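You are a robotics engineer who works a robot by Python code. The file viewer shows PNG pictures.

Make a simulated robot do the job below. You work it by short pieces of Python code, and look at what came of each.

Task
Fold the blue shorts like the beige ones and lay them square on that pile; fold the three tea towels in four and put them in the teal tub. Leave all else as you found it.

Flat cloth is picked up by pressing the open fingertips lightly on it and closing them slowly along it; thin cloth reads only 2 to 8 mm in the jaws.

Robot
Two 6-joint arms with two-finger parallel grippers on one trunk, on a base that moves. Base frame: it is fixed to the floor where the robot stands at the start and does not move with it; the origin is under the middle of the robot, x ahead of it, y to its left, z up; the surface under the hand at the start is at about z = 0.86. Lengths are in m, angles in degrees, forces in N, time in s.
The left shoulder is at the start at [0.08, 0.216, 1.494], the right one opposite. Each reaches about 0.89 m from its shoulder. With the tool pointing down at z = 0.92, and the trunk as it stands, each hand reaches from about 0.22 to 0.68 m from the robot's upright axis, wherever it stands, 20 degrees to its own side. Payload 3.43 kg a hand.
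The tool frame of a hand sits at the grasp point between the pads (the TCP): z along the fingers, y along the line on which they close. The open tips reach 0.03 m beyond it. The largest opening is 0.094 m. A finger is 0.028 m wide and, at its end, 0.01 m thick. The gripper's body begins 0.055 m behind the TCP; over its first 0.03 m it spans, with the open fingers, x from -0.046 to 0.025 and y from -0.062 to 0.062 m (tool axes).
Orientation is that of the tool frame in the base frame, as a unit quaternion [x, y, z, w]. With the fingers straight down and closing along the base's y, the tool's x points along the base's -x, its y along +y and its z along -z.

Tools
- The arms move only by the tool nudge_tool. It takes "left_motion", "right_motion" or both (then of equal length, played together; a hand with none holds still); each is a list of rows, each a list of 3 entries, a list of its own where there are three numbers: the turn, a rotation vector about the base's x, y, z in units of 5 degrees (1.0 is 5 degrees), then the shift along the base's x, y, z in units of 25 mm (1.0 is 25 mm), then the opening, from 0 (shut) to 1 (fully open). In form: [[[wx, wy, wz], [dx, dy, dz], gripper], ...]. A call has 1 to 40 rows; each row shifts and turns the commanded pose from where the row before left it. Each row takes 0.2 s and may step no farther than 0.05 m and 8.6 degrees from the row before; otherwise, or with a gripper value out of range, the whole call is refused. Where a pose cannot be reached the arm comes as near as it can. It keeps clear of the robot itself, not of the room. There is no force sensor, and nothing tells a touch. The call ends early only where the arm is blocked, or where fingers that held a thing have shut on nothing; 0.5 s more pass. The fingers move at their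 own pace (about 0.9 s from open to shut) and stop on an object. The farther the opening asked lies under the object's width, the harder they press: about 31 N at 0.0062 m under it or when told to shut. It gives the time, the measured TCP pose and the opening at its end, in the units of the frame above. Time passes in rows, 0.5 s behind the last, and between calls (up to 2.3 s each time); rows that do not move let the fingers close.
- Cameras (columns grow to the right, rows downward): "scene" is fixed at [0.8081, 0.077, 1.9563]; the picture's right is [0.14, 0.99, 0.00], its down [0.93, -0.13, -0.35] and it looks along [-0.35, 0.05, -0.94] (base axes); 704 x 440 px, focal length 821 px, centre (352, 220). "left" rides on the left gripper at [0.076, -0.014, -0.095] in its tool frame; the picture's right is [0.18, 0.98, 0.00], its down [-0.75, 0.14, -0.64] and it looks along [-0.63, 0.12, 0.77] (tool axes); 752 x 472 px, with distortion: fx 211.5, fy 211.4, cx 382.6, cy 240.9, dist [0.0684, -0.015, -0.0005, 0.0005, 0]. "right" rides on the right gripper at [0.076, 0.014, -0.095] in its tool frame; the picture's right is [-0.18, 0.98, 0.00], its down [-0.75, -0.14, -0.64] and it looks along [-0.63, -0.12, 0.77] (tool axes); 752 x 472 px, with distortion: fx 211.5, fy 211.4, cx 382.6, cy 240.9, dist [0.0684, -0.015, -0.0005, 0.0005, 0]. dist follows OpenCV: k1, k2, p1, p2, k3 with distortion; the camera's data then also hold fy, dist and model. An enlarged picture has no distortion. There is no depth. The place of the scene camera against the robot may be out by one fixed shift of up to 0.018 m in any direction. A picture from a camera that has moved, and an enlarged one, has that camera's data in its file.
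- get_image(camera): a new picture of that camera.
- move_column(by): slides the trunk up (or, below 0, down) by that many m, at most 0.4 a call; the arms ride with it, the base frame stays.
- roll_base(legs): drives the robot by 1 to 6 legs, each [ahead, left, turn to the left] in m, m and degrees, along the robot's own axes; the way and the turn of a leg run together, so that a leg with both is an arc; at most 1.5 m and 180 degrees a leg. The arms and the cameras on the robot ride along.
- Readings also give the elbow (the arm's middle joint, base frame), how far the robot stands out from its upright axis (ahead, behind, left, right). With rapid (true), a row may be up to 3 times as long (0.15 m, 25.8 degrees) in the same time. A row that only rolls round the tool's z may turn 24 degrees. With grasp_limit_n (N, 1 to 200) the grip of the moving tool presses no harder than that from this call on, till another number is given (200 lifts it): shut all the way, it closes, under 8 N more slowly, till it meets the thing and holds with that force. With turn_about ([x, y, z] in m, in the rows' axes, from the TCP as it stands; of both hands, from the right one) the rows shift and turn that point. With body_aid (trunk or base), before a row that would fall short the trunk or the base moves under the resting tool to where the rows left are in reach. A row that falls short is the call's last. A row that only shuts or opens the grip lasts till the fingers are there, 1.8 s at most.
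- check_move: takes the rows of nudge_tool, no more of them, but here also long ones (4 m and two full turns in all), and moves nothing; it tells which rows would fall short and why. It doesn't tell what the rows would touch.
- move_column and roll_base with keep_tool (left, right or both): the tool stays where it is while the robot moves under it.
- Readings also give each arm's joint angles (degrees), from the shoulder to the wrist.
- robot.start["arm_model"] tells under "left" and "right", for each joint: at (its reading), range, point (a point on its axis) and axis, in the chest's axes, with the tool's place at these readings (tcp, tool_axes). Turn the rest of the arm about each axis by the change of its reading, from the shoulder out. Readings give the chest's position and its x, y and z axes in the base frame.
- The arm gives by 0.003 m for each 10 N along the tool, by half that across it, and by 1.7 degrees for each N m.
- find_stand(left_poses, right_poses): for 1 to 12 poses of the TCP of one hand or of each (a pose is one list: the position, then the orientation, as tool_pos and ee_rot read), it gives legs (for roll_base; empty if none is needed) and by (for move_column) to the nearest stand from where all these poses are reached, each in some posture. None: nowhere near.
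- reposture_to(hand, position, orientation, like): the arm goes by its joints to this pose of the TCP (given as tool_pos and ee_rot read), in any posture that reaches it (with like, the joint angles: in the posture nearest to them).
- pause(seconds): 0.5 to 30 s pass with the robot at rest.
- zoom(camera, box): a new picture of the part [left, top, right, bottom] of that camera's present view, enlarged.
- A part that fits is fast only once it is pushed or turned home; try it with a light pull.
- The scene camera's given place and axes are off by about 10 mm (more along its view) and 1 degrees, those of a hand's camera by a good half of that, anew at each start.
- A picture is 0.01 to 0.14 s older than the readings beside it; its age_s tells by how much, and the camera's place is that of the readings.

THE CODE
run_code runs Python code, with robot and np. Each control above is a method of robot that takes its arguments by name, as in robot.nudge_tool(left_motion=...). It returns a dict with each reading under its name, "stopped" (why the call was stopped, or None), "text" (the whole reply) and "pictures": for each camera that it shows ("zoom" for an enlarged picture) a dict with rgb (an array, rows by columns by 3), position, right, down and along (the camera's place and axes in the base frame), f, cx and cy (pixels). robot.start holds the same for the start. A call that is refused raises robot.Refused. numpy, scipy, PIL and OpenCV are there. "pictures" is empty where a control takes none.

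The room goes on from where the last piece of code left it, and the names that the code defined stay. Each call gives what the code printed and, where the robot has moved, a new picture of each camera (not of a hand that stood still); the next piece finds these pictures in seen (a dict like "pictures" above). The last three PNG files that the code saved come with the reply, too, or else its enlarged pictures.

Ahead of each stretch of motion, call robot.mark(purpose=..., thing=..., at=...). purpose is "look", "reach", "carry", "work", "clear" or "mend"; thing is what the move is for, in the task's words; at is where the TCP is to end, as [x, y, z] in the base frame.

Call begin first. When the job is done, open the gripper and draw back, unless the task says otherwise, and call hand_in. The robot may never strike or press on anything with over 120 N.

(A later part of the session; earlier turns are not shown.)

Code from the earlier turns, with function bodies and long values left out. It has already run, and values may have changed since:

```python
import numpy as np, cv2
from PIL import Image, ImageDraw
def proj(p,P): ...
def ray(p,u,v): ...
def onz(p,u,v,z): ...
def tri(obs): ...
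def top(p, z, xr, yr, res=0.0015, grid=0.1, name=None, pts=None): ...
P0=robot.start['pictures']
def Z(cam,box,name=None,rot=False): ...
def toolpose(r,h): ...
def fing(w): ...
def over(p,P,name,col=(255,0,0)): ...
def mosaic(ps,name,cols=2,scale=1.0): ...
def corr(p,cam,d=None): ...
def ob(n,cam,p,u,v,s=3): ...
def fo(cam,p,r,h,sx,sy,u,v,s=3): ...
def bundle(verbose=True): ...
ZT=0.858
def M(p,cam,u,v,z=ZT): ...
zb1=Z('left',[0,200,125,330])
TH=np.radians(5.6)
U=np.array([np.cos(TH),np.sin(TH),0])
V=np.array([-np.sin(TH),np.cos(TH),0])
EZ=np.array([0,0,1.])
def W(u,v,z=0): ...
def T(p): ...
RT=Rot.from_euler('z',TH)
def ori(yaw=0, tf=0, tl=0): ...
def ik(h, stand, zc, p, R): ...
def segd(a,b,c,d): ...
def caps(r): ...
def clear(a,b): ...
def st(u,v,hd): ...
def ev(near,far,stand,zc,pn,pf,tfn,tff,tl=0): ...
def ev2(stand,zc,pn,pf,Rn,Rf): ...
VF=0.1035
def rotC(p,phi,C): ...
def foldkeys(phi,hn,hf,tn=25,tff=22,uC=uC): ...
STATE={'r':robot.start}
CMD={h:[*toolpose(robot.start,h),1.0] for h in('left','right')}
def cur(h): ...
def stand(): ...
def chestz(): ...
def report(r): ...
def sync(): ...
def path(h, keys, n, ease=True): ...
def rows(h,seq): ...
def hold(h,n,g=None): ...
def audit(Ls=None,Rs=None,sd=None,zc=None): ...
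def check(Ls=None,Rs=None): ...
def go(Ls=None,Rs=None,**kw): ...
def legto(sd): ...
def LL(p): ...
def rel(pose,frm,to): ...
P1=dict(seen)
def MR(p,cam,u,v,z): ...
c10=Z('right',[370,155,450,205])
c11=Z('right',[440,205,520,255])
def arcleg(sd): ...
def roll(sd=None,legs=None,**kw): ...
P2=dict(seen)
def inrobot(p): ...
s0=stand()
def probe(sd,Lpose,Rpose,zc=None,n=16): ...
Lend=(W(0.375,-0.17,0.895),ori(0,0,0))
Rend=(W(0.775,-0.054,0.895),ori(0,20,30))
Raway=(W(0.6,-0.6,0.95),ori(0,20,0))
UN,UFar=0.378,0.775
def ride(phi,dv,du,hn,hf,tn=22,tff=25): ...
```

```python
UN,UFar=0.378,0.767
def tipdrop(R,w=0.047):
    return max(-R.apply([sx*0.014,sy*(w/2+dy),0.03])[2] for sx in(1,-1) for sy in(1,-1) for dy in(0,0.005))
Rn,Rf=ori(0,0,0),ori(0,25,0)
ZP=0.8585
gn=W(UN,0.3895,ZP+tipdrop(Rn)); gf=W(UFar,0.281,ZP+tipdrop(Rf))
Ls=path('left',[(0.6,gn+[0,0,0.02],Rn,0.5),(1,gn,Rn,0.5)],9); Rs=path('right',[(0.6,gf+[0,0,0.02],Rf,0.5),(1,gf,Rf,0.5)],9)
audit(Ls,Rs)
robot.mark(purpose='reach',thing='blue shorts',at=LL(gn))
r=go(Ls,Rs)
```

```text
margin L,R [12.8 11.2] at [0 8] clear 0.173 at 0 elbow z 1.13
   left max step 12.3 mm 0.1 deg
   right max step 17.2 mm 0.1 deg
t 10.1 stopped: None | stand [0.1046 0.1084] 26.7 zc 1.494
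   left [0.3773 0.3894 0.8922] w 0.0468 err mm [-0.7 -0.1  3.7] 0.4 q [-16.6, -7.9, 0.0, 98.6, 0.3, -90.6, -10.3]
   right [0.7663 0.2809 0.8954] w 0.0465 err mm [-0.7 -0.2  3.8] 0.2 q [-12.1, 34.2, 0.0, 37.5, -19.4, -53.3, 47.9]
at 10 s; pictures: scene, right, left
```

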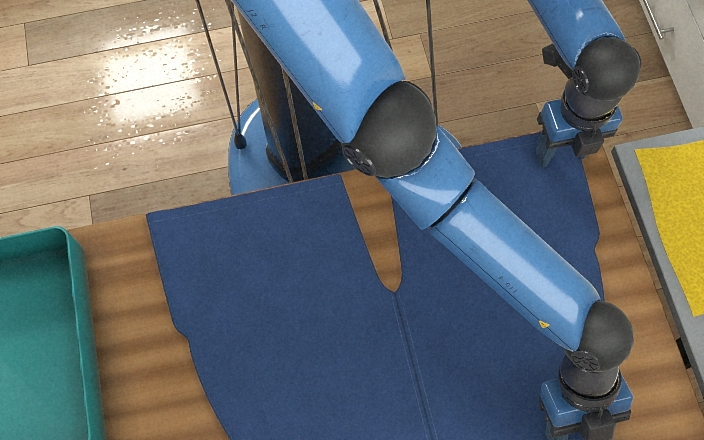

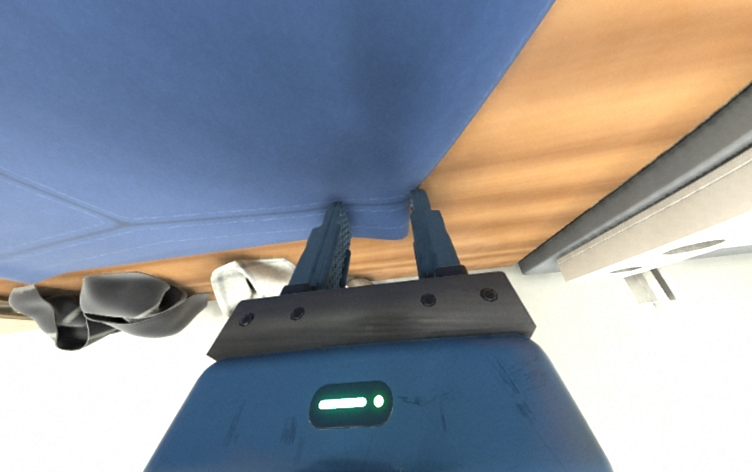

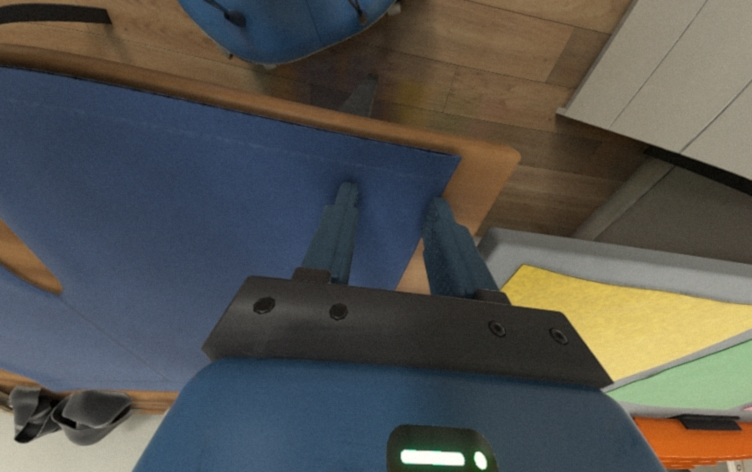

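```python
e1=Z('left',[300,140,500,265]); e2=Z('right',[280,150,480,275])
def pinch_seq(h,dirv,n=7,frac=1.0,wend=0.008,dz=0.0):
    p,R,g=CMD[h]; w0=g*0.094; seq=[]
    ws=list(np.linspace(w0,0.014,n+1)[1:])+[0,0,0,0]
    wp=[w0]+[max(w,wend) for w in ws]
    for i,w in enumerate(ws):
        seq.append((p+dirv*frac*(w0-wp[i])/2+EZ*dz*min(1,(i+1)/3),R,w/0.094))
    return seq
Ls=pinch_seq('left',-V,dz=0.001); Rs=pinch_seq('right',-V,dz=0.001)
robot.mark(purpose='reach',thing='blue shorts',at=LL(Ls[-1][0]))
r=go(Ls,Rs)
e3=Z('left',[300,140,500,265]); e4=Z('right',[280,150,480,275])
mosaic([e1,e2,e3,e4],'a.png')
```

```text
t 12.9 stopped: None | stand [0.1046 0.1084] 26.7 zc 1.4938
   left [0.378  0.3711 0.8924] w 0.0068 err mm [-0.1  1.1  2.9] 0.4 q [-20.5, -8.4, 0.0, 99.2, -0.1, -90.5, -6.5]
   right [0.7664 0.2623 0.8959] w 0.0068 err mm [-0.6  0.7  3.3] 0.3 q [-10.4, 30.5, 0.0, 44.3, -18.1, -55.8, 44.7]
at 13 s; pictures: scene, right, left, a.png
```

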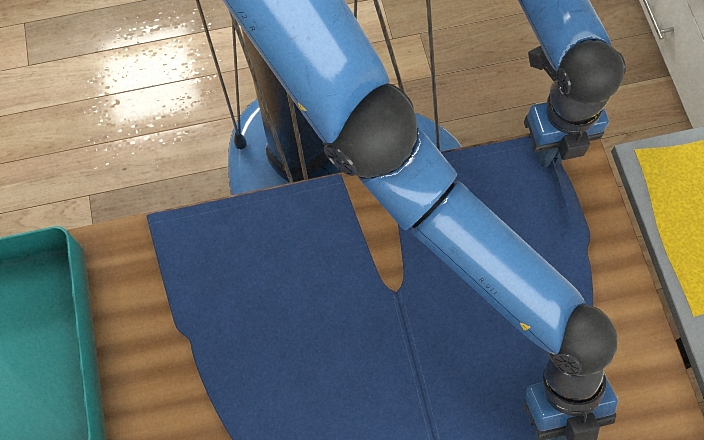

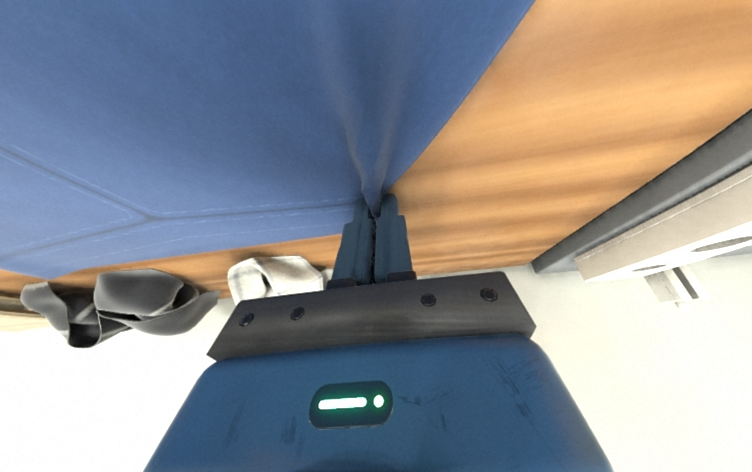

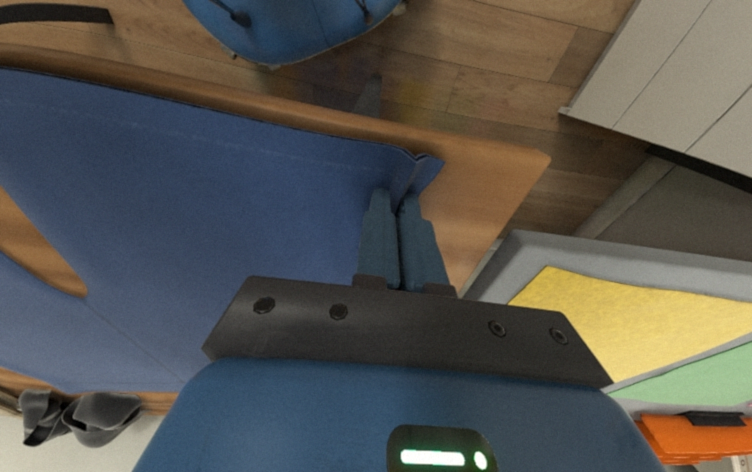

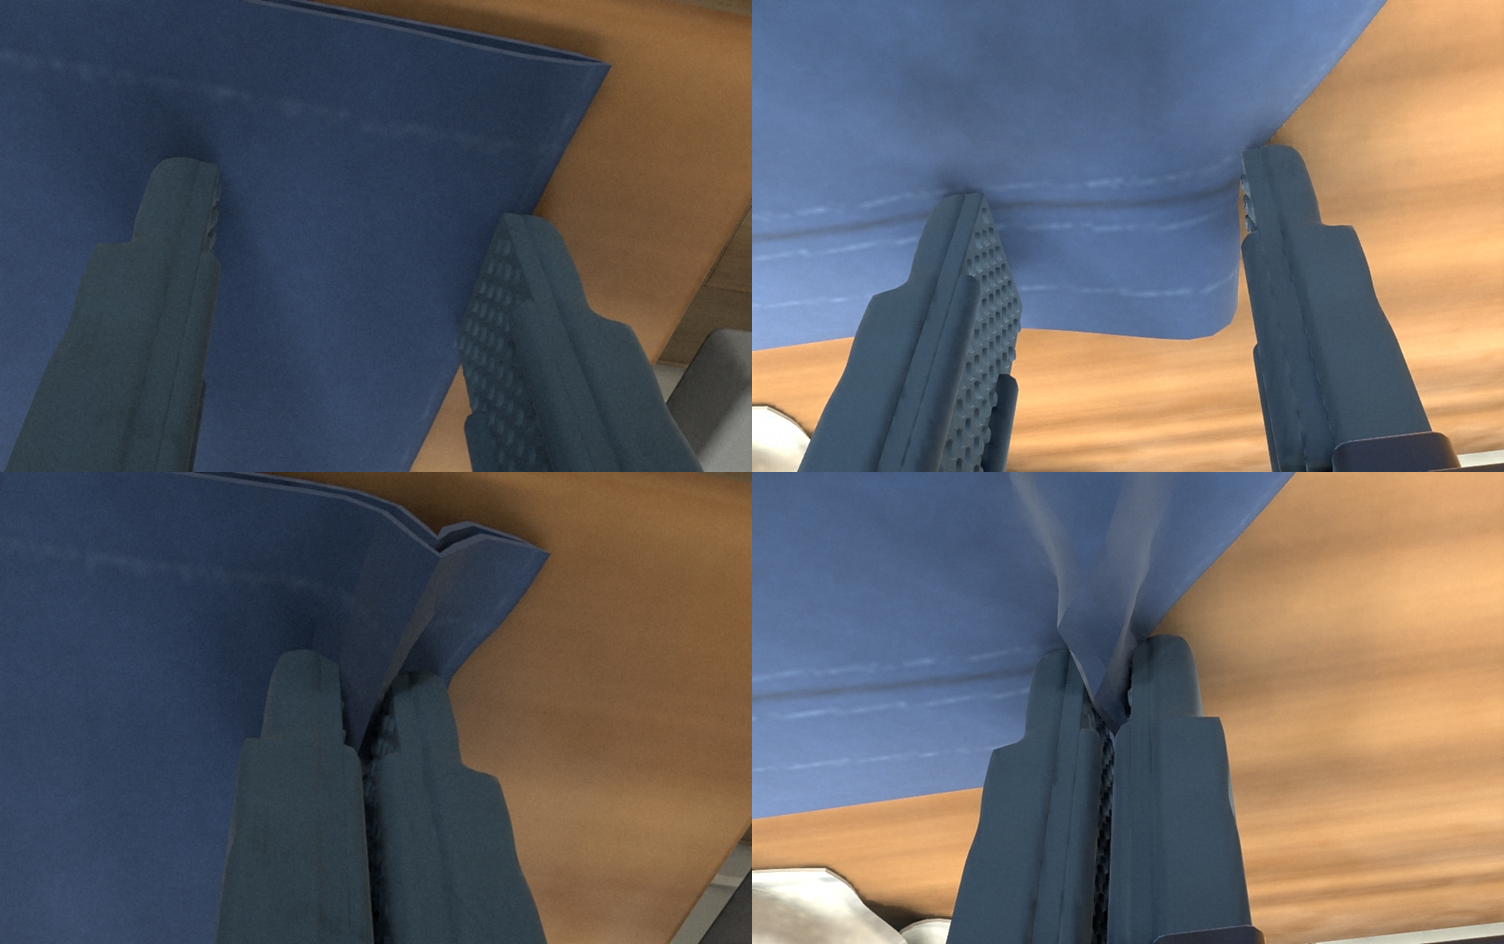

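```python
VF=0.1045
SD1,o=ride(8,-0.36,0.005,0.155,0.055,tn=20,tff=25)
pn=o[0][0][0]+0.01*V-0.005*U; pf=o[1][0][0]+0.01*V-0.002*U
print(T(pn),T(pf))
Ls=path('left',[(0.3,CMD['left'][0]+0.04*EZ-0.008*V,ori(-1,5,0),0),(1,pn,o[0][0][1],0)],12)
Rs=path('right',[(0.3,CMD['right'][0]+0.02*EZ-0.003*V,ori(-1,25,0),0),(1,pf,o[1][0][1],0)],12)
audit(Ls,Rs); print(np.round([np.linalg.norm(a[0]-b[0]) for a,b in zip(Ls,Rs)],3))
robot.mark(purpose='work',thing='blue shorts',at=LL(pn))
r=go(Ls,Rs)
```

```text
[0.3828 0.2756 1.043 ] [0.7748 0.2484 0.943 ]
margin L,R [16.4 19.9] at [11  0] clear 0.1 at 11 elbow z 1.13
   left max step 20.8 mm 2.2 deg
   right max step 5.6 mm 0.4 deg
[0.404 0.404 0.403 0.403 0.402 0.402 0.401 0.401 0.401 0.402 0.404 0.405]
t 15.9 stopped: None | stand [0.1046 0.1084] 26.7 zc 1.4937
   left [0.3818 0.2755 1.0436] w 0.0065 err mm [-1.  -0.2  0.6] 0.2 q [-41.6, -15.6, 0.0, 130.8, -4.9, -95.7, 9.4]
   right [0.774  0.249  0.9434] w 0.0065 err mm [-0.9  0.5  0.4] 0.3 q [-8.8, 26.7, 0.0, 59.7, -15.6, -66.7, 43.2]
at 16 s; pictures: scene, right, left
```

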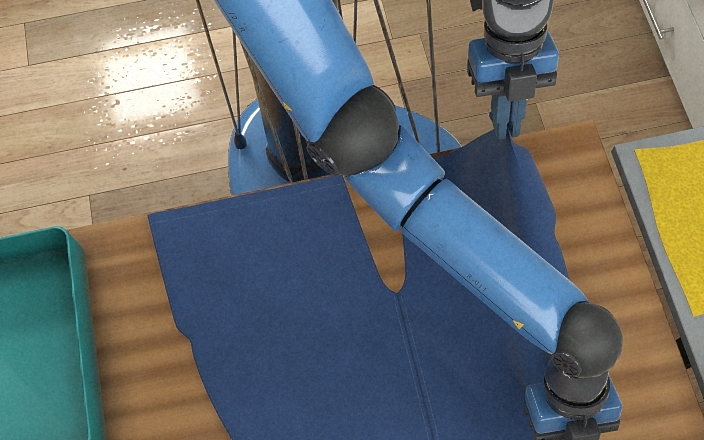

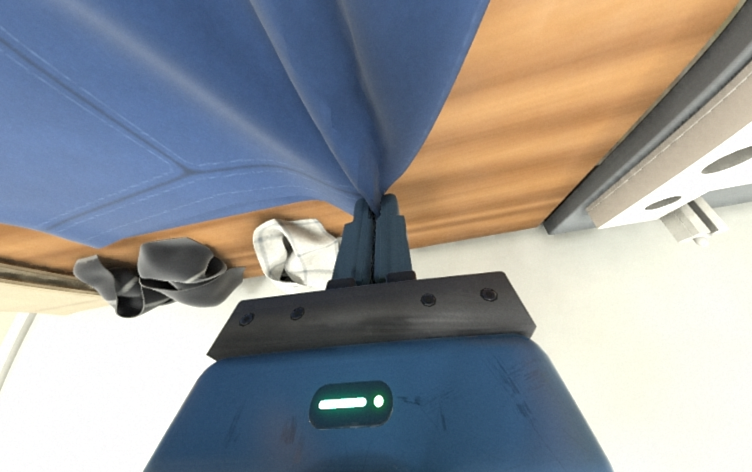

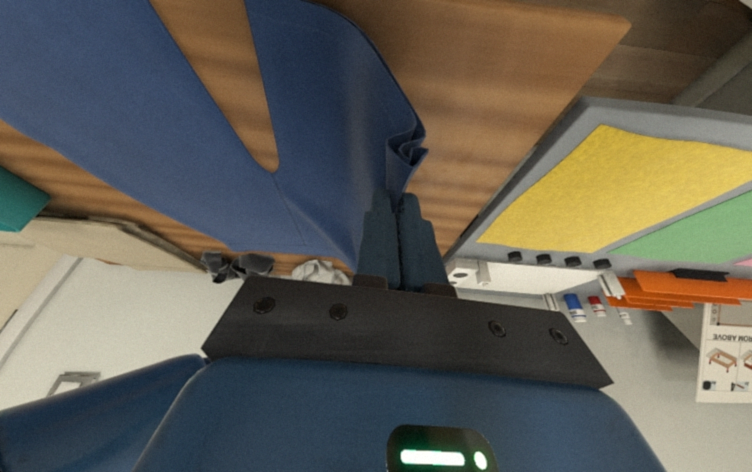

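```python
pe,_=rel(cur('left'),stand(),SD1)
robot.mark(purpose='work',thing='blue shorts',at=LL(pe))
r=roll(SD1)
```

```text
legs [[-0.18, -0.312, 8.0]]
t 19.8 stopped: None | stand [ 0.1098 -0.2504] 34.8 zc 1.4938
   left [ 0.3629 -0.0483  1.0435] w 0.0065 err mm [0. 0. 0.] 0.0 q [-41.5, -15.6, 0.0, 130.7, -4.8, -95.6, 9.3]
   right [ 0.7552 -0.0195  0.9439] w 0.0065 err mm [0. 0. 0.] 0.0 q [-8.7, 26.6, 0.0, 59.9, -15.5, -66.6, 43.1]
at 20 s; pictures: scene, right, left
```

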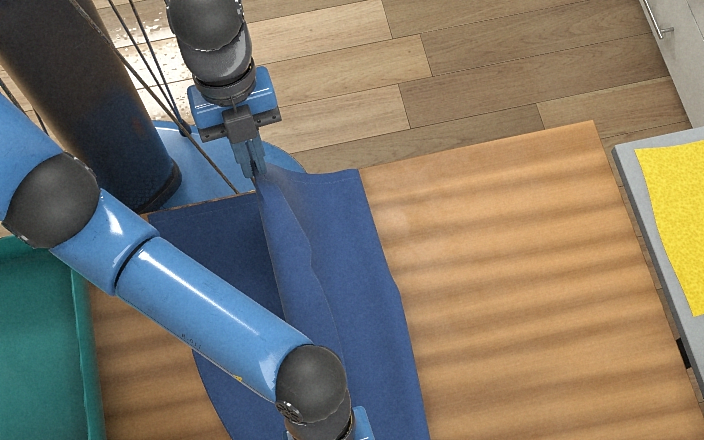

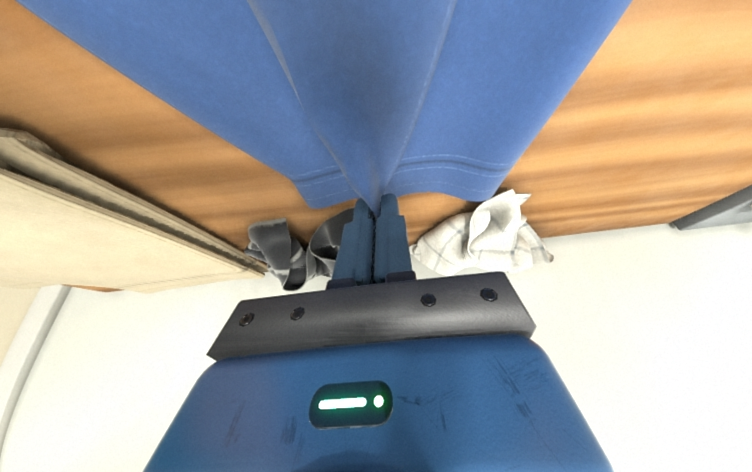

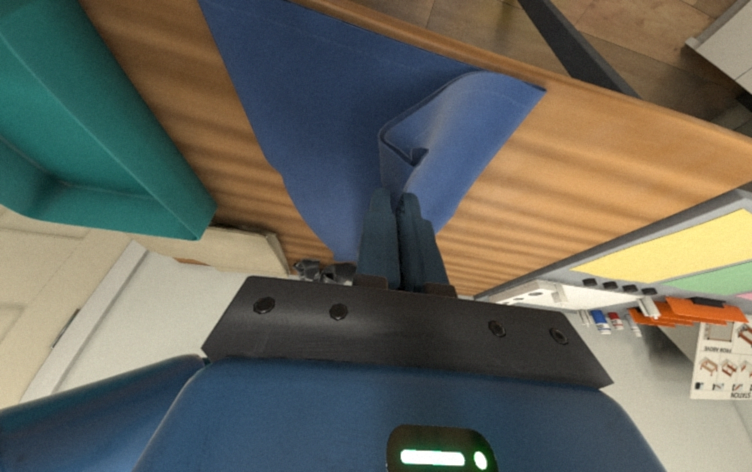

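```python
P3=dict(seen); S3=STATE['r']
f1=Z('right',[405,175,565,290],'a.png',True)
f2=Z('right',[235,195,365,300],'b.png',True)
top(corr(P3['scene'],'scene'),0.865,(0.25,0.8),(-0.35,0.35),0.0007,grid=0.05,name='c.png')
```

```text
at 20 s; pictures: a.png, b.png, c.png
```

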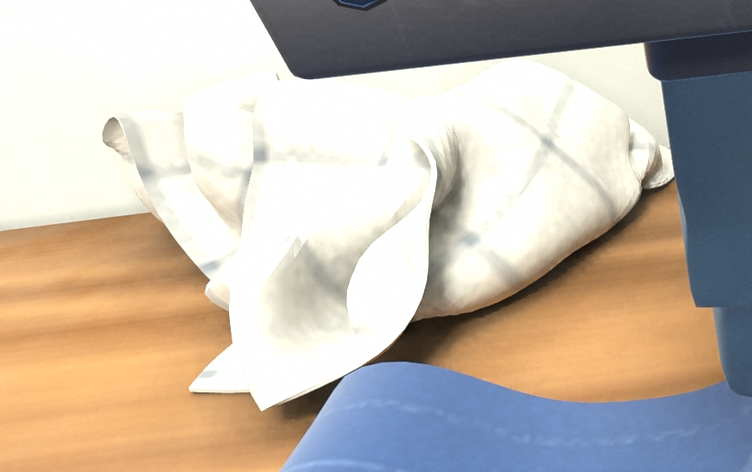

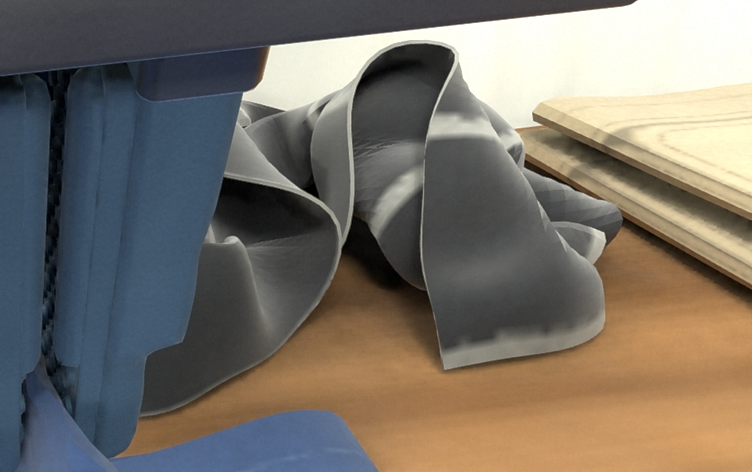

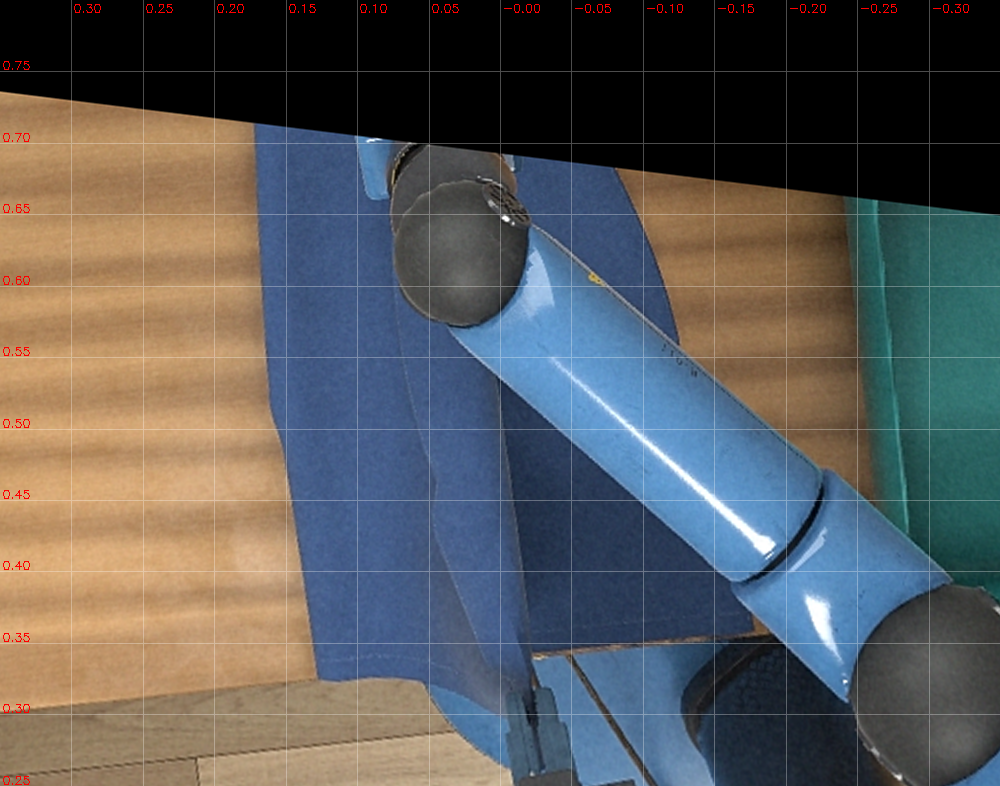

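```python
Rn,Rf=ori(0,0,0),ori(0,22,25)
en=W(0.378,-0.160,0.868+tipdrop(Rn,0.007)); ef=W(0.767,-0.066,0.869+tipdrop(Rf,0.007))
print(T(ef+Rf.apply([0,0,0.03])))
Ls=path('left',[(0.45,W(0.371,-0.112,0.985),ori(2,10,0),0),(0.8,W(0.377,-0.152,0.922),ori(0,2,0),0),(1,en,Rn,0)],13)
Rs=path('right',[(0.45,W(0.761,-0.043,0.932),ori(2,24,11),0),(0.8,W(0.766,-0.061,0.913),ori(0,22,22),0),(1,ef,Rf,0)],13)
audit(Ls,Rs); check(Ls,Rs)
print(np.round([np.linalg.norm(a[0]+a[1].apply([0,0,0.025])-b[0]-b[1].apply([0,0,0.025])) for a,b in zip(Ls,Rs)],3))
```

```text
[ 0.7782 -0.0542  0.8773]
margin L,R [17.6 35.3] at [4 0] clear 0.052 at 10 elbow z 1.13
   left max step 22.2 mm 2.5 deg
   right max step 7.8 mm 3.8 deg
every row is in reach
[0.407 0.406 0.406 0.406 0.405 0.406 0.406 0.408 0.409 0.41  0.411 0.411
 0.412]
at 20 s; pictures: scene
```

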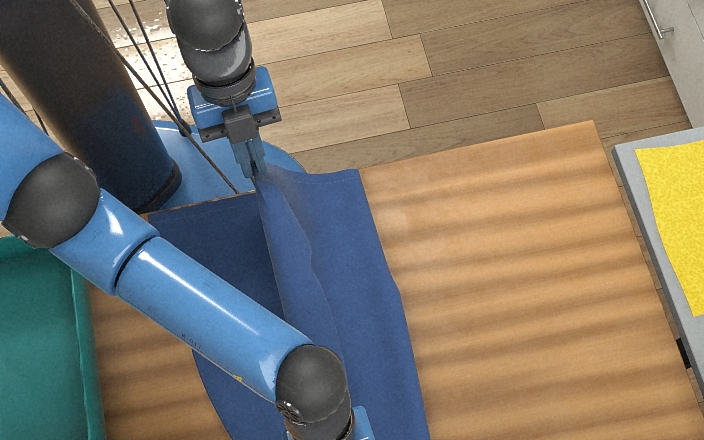

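```python
robot.mark(purpose='work',thing='blue shorts',at=LL(en))
r=go(Ls,Rs)
```

```text
t 22.9 stopped: None | stand [ 0.1098 -0.2503] 34.8 zc 1.4938
   left [ 0.3782 -0.1588  0.8993] w 0.0068 err mm [0.1 1.3 1.3] 0.4 q [-56.9, -1.1, 0.0, 93.1, -0.3, -91.6, 21.9]
   right [ 0.7666 -0.0648  0.9029] w 0.006 err mm [-0.5  1.1  0.3] 0.3 q [3.6, 18.2, 0.0, 62.9, 10.4, -49.9, 31.8]
at 23 s; pictures: scene, right, left
```

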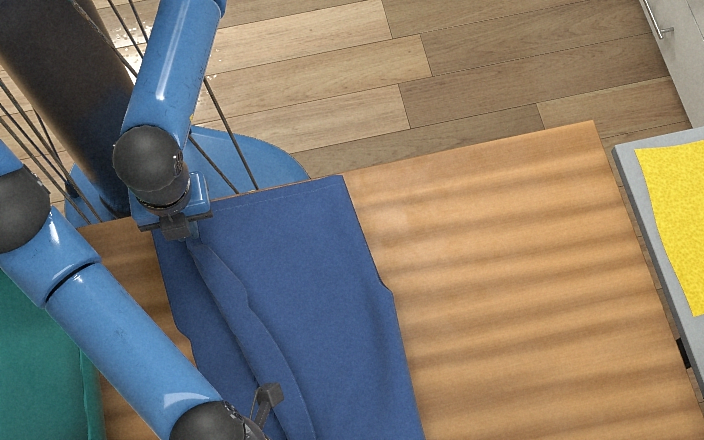

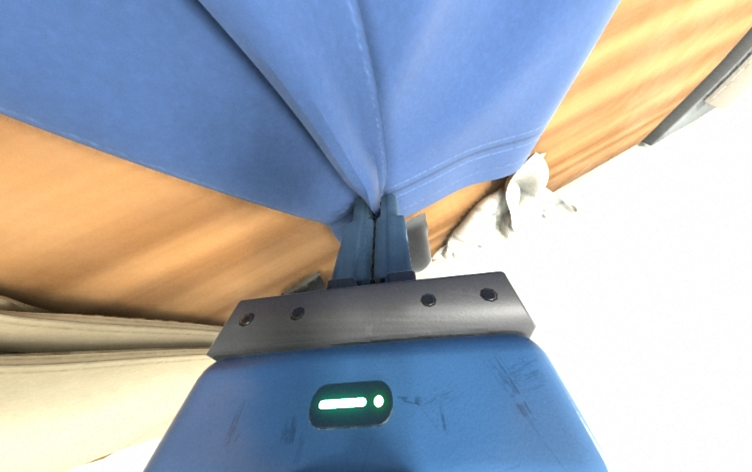

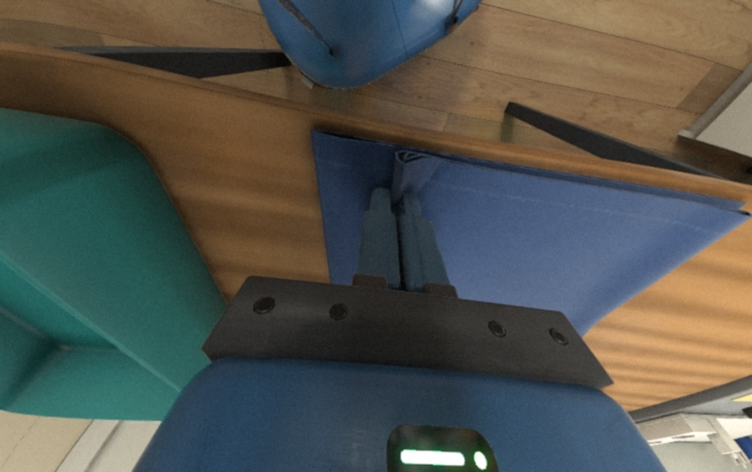

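```python
def fing_at(tip,R,w,side):
    # TCP so that the inner tip edge of the finger on tool side 'side' is at tip
    return tip-R.apply([0,side*w/2,0.03])
wo=0.045; g=wo/0.094
k1=ori(0,0,-8); k2=ori(0,0,-20)
Ls=path('left',[(0.35,fing_at(W(0.378,-0.158,0.873),k1,wo,1),k1,g),(0.7,fing_at(W(0.378,-0.200,0.874),k2,wo,1),k2,g),(1,fing_at(W(0.385,-0.205,0.935),k2,wo,1),k2,g)],13,False)
j1=ori(0,20,8); j2=ori(0,20,0)
Rs=path('right',[(0.35,fing_at(W(0.778,-0.055,0.882),j1,wo,1),j1,g),(0.7,fing_at(W(0.778,-0.097,0.879),j2,wo,1),j2,g),(1,fing_at(W(0.75,-0.125,0.94),j2,wo,1),j2,g)],13,False)
audit(Ls,Rs); check(Ls,Rs)
print([round(s[0][2]-tipdrop(s[1],s[2]*0.094),4) for s in Ls]);print([round(s[0][2]-tipdrop(s[1],s[2]*0.094),4) for s in Rs])
```

```text
margin L,R [19.8 33.4] at [12 12] clear 0.03 at 12 elbow z 1.131
   left max step 22.2 mm 3.5 deg
   right max step 25.7 mm 4.6 deg
every row is in reach
[np.float64(0.8698), np.float64(0.8712), np.float64(0.8721), np.float64(0.8724), np.float64(0.8723), np.float64(0.8719), np.float64(0.8713), np.float64(0.8712), np.float64(0.8721), np.float64(0.8779), np.float64(0.8918), np.float64(0.9112), np.float64(0.9333)]
[np.float64(0.8694), np.float64(0.8692), np.float64(0.8695), np.float64(0.87), np.float64(0.8708), np.float64(0.8719), np.float64(0.8729), np.float64(0.8737), np.float64(0.8742), np.float64(0.8789), np.float64(0.8928), np.float64(0.9127), np.float64(0.9352)]
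at 23 s; pictures: scene
```

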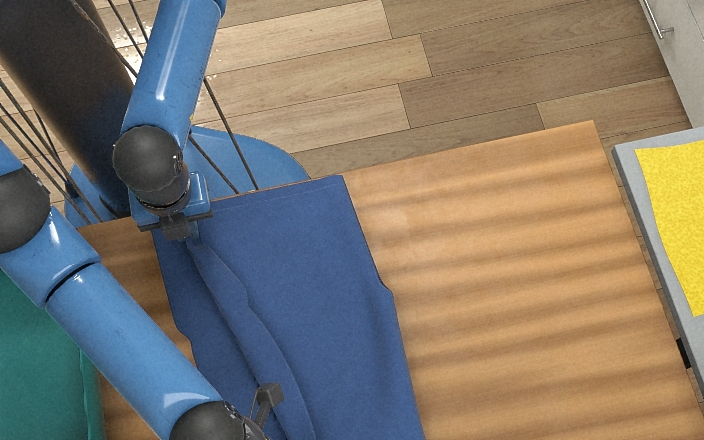

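```python
Ls2=hold('left',2,0.2)+[(p,R,max(gg,0.2)) for p,R,gg in Ls]; Rs2=hold('right',2,0.2)+[(p,R,max(gg,0.2)) for p,R,gg in Rs]
robot.mark(purpose='clear',thing='blue shorts',at=LL(Ls[-1][0]))
r=go(Ls2,Rs2)
```

```text
t 27.0 stopped: None | stand [ 0.1098 -0.2503] 34.8 zc 1.4937
   left [ 0.3845 -0.215   0.9711] w 0.0452 err mm [-0.6  0.8  0.2] 0.2 q [-54.1, -0.8, 0.0, 103.3, 19.0, -95.3, 22.2]
   right [ 0.7395 -0.147   0.9687] w 0.0447 err mm [-0.3  0.5  0.5] 0.2 q [2.4, 13.1, 0.0, 85.6, -10.8, -81.9, 32.4]
at 27 s; pictures: scene, right, left
```

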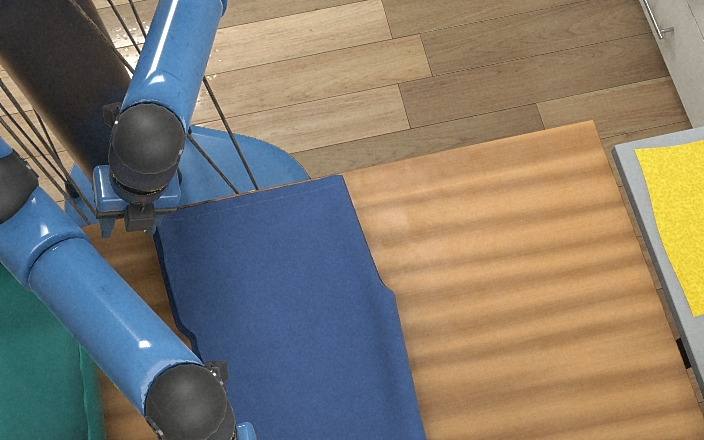

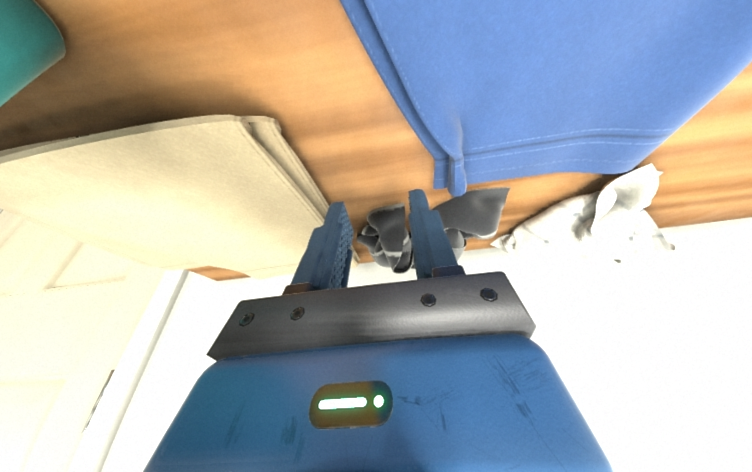

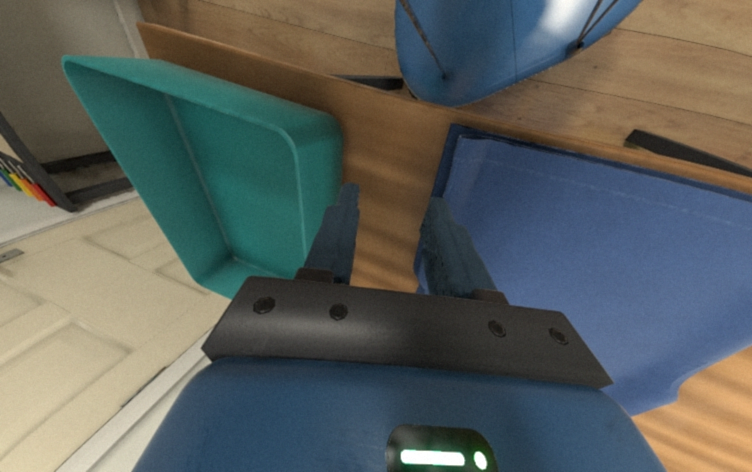

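```python
P4=dict(seen); S4=STATE['r']
def topT(p,z,ur,vr,res=0.0007,grid=0.05,name=None,pts=None):
    q=dict(p); Ri=RT.inv()
    for k in('position','right','down','along'): q[k]=Ri.apply(p[k])
    return top(q,z,ur,vr,res,grid,name,pts)
g1=Z('right',[380,90,600,220],'a.png',True)
g2=Z('right',[0,60,360,300],'b.png',True)
A=topT(corr(P4['scene'],'scene'),0.866,(0.3,0.76),(-0.36,0.18),0.0007)
B=topT(corr(P4['right'],'right'),0.866,(0.58,1.04),(-0.58,0.18),0.0007)
Image.fromarray(np.hstack([A[:657],B[:657]])).save('c.png')
```

```text
at 27 s; pictures: a.png, b.png, c.png
```

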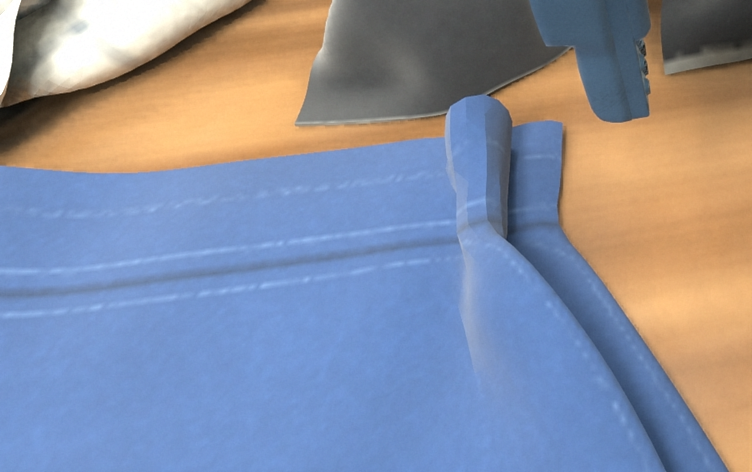

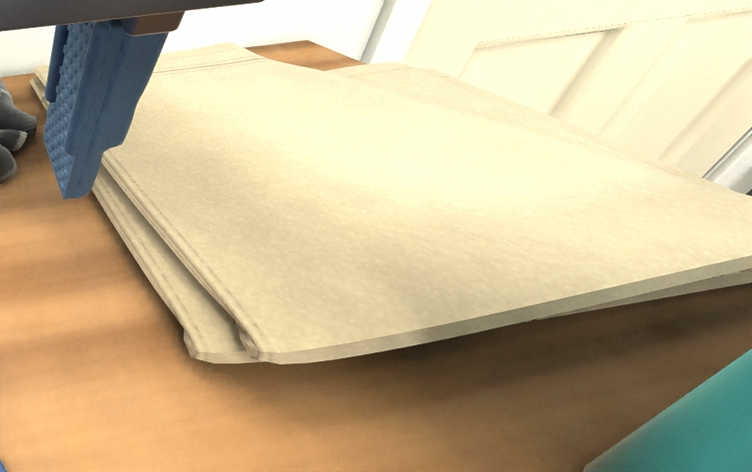

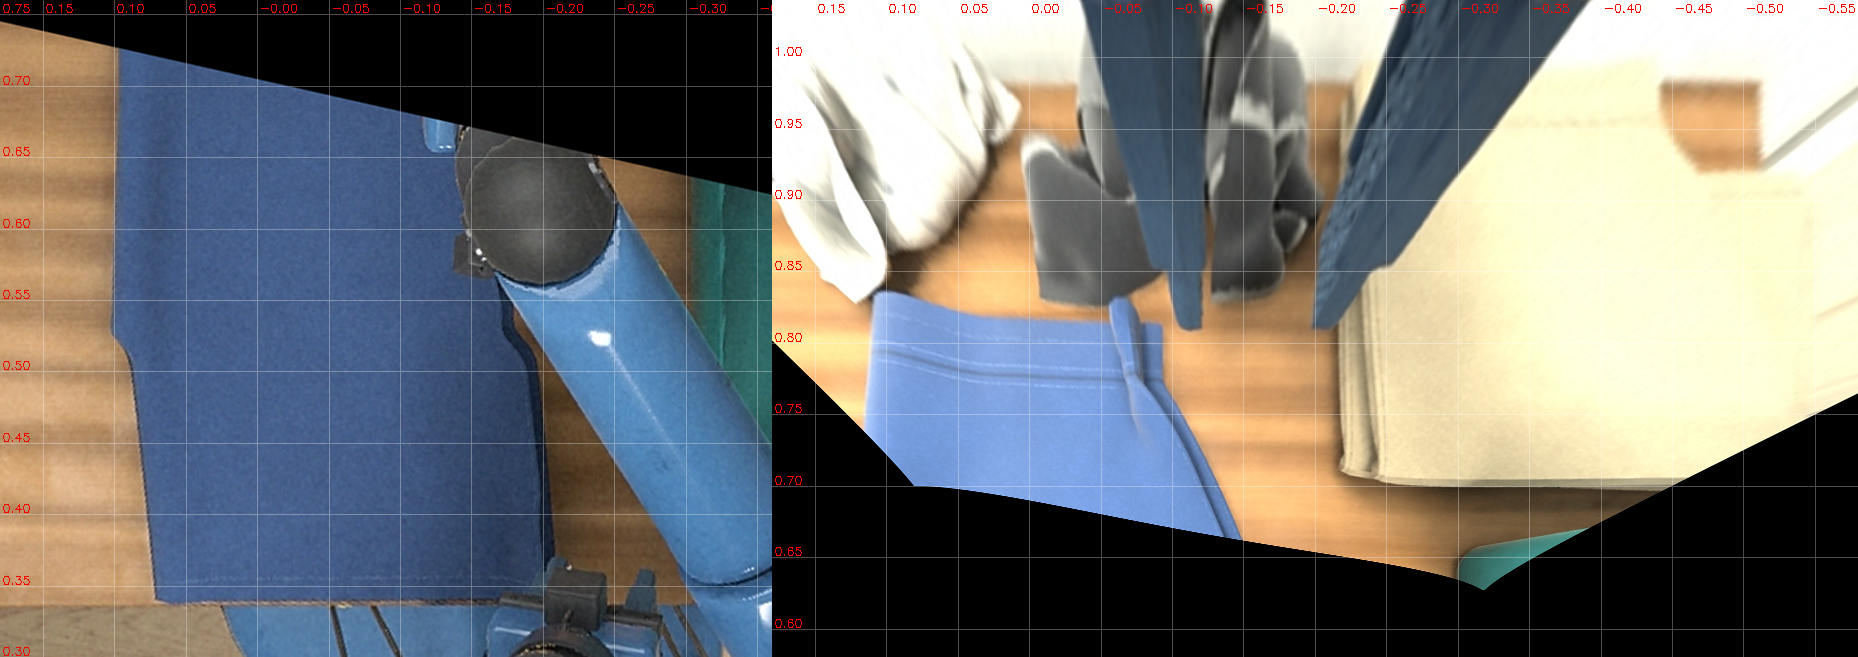

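```python
h1=Z('right',[415,130,495,205]); h2=Z('left',[425,112,525,175]); h3=Z('right',[215,100,295,150]); h4=Z('right',[150,245,260,300])
mosaic([h1,h2,h3,h4],'a.png')
h5=Z('right',[0,120,130,230]); h6=Z('right',[310,215,390,275]); h7=Z('left',[30,30,330,300]); h8=Z('right',[60,200,220,290])
mosaic([h5,h6,h7,h8],'b.png')
```

```text
at 27 s; pictures: a.png, b.png
```

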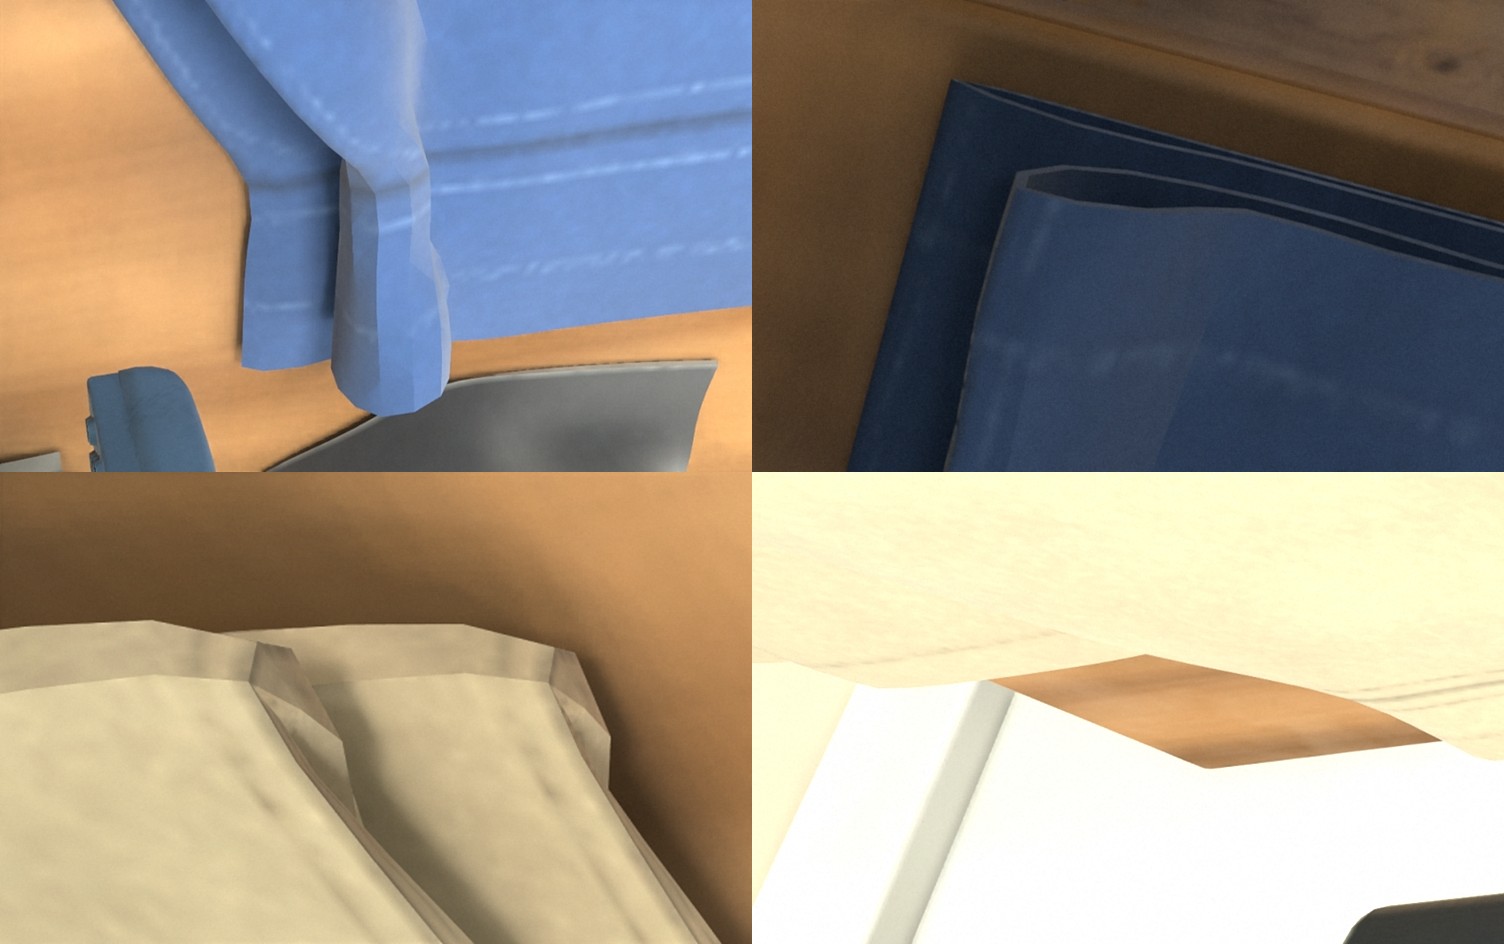

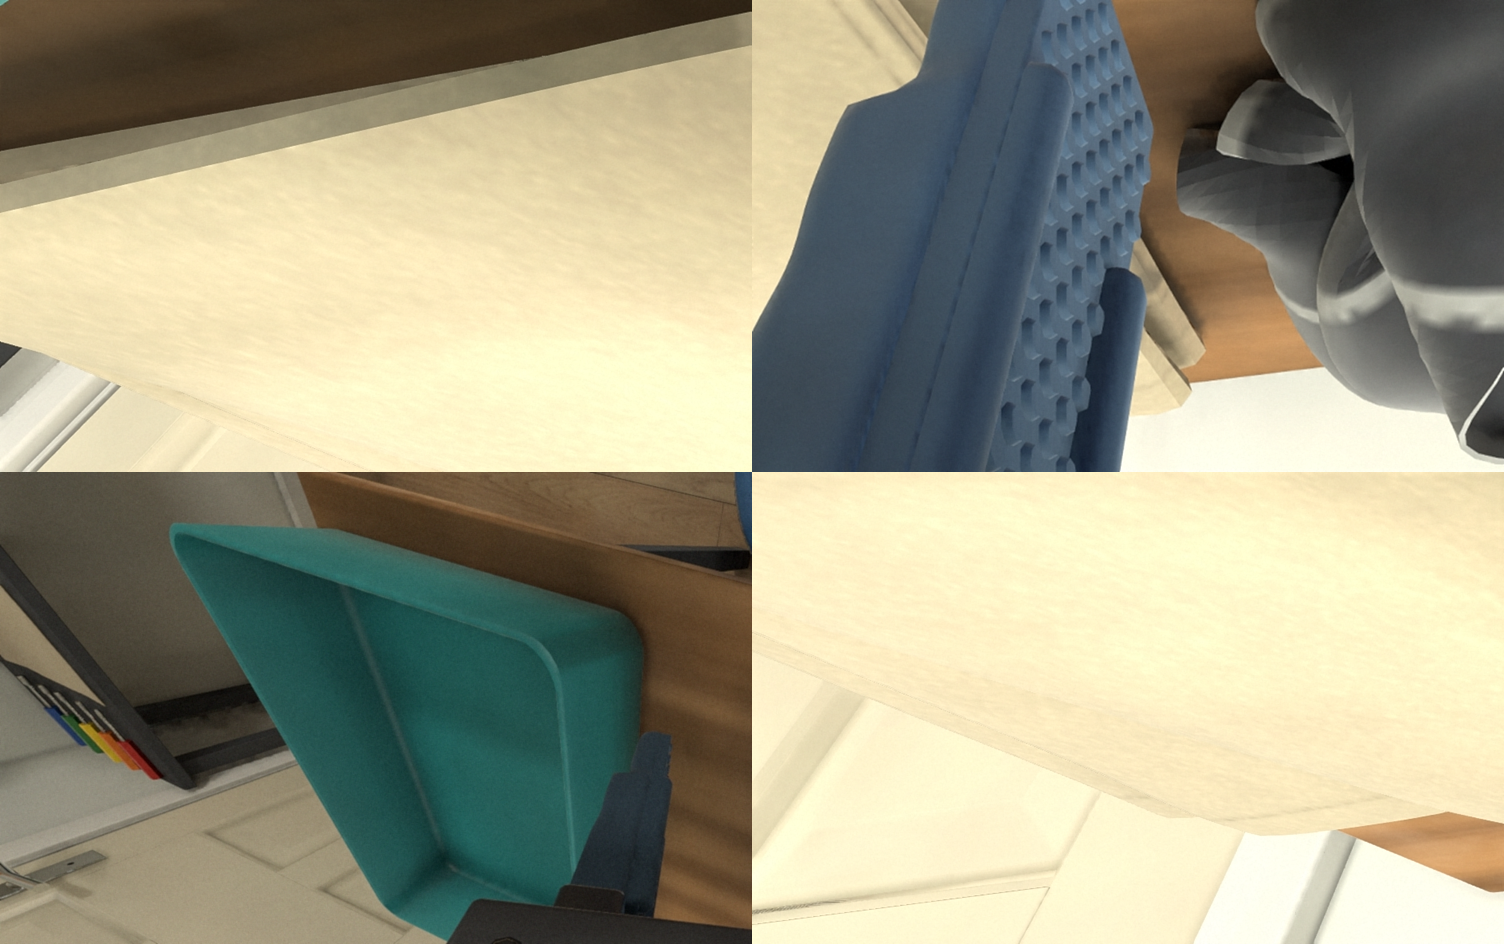

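```python
def zr_(p,u,v): return (p,u,v)
# rim height: compare top-down maps of the rim from different views
ims=[]
for z in (0.94,0.96):
    row=[topT(corr(P4['left'],'left'),z,(0.33,0.72),(-0.58,-0.24),0.0008),topT(corr(P1['right'],'right'),z,(0.33,0.72),(-0.58,-0.24),0.0008),topT(corr(P0['right'],'right'),z,(0.33,0.72),(-0.58,-0.24),0.0008),topT(corr(P2['scene'],'scene'),z,(0.33,0.72),(-0.58,-0.24),0.0008)]
    ims.append(np.hstack(row))
Image.fromarray(np.vstack(ims)).save('a.png')
R4=lambda p:corr(p,'right')
print('top pair near-left',[ (T(x),np.round(e,4)) for x,e in [tri([(R4(h3),250,682-472),(R4(c10),982-752,287)])]])
print('low pair near-left',[ (T(x),np.round(e,4)) for x,e in [tri([(R4(h3),550,684-472),(R4(c10),1110-752,182)])]])
print('top pair far-left',[ (T(x),np.round(e,4)) for x,e in [tri([(R4(h6),1192-752,394),(R4(c11),401,351),(corr(zb1,'left'),752-243,472-44)])]])
print('low pair far-left',[ (T(x),np.round(e,4)) for x,e in [tri([(R4(h6),1204-752,353),(R4(c11),401,773-472)])]])
```

```text
top pair near-left [(array([ 0.6993, -0.2293,  0.8869]), array([0., 0.]))]
low pair near-left [(array([ 0.7118, -0.2172,  0.8706]), array([0., 0.]))]
top pair far-left [(array([ 0.9456, -0.2155,  0.886 ]), array([0.0014, 0.001 , 0.0003]))]
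low pair far-left [(array([ 0.9836, -0.2219,  0.859 ]), array([0.0002, 0.0002]))]
at 27 s; pictures: a.png
```

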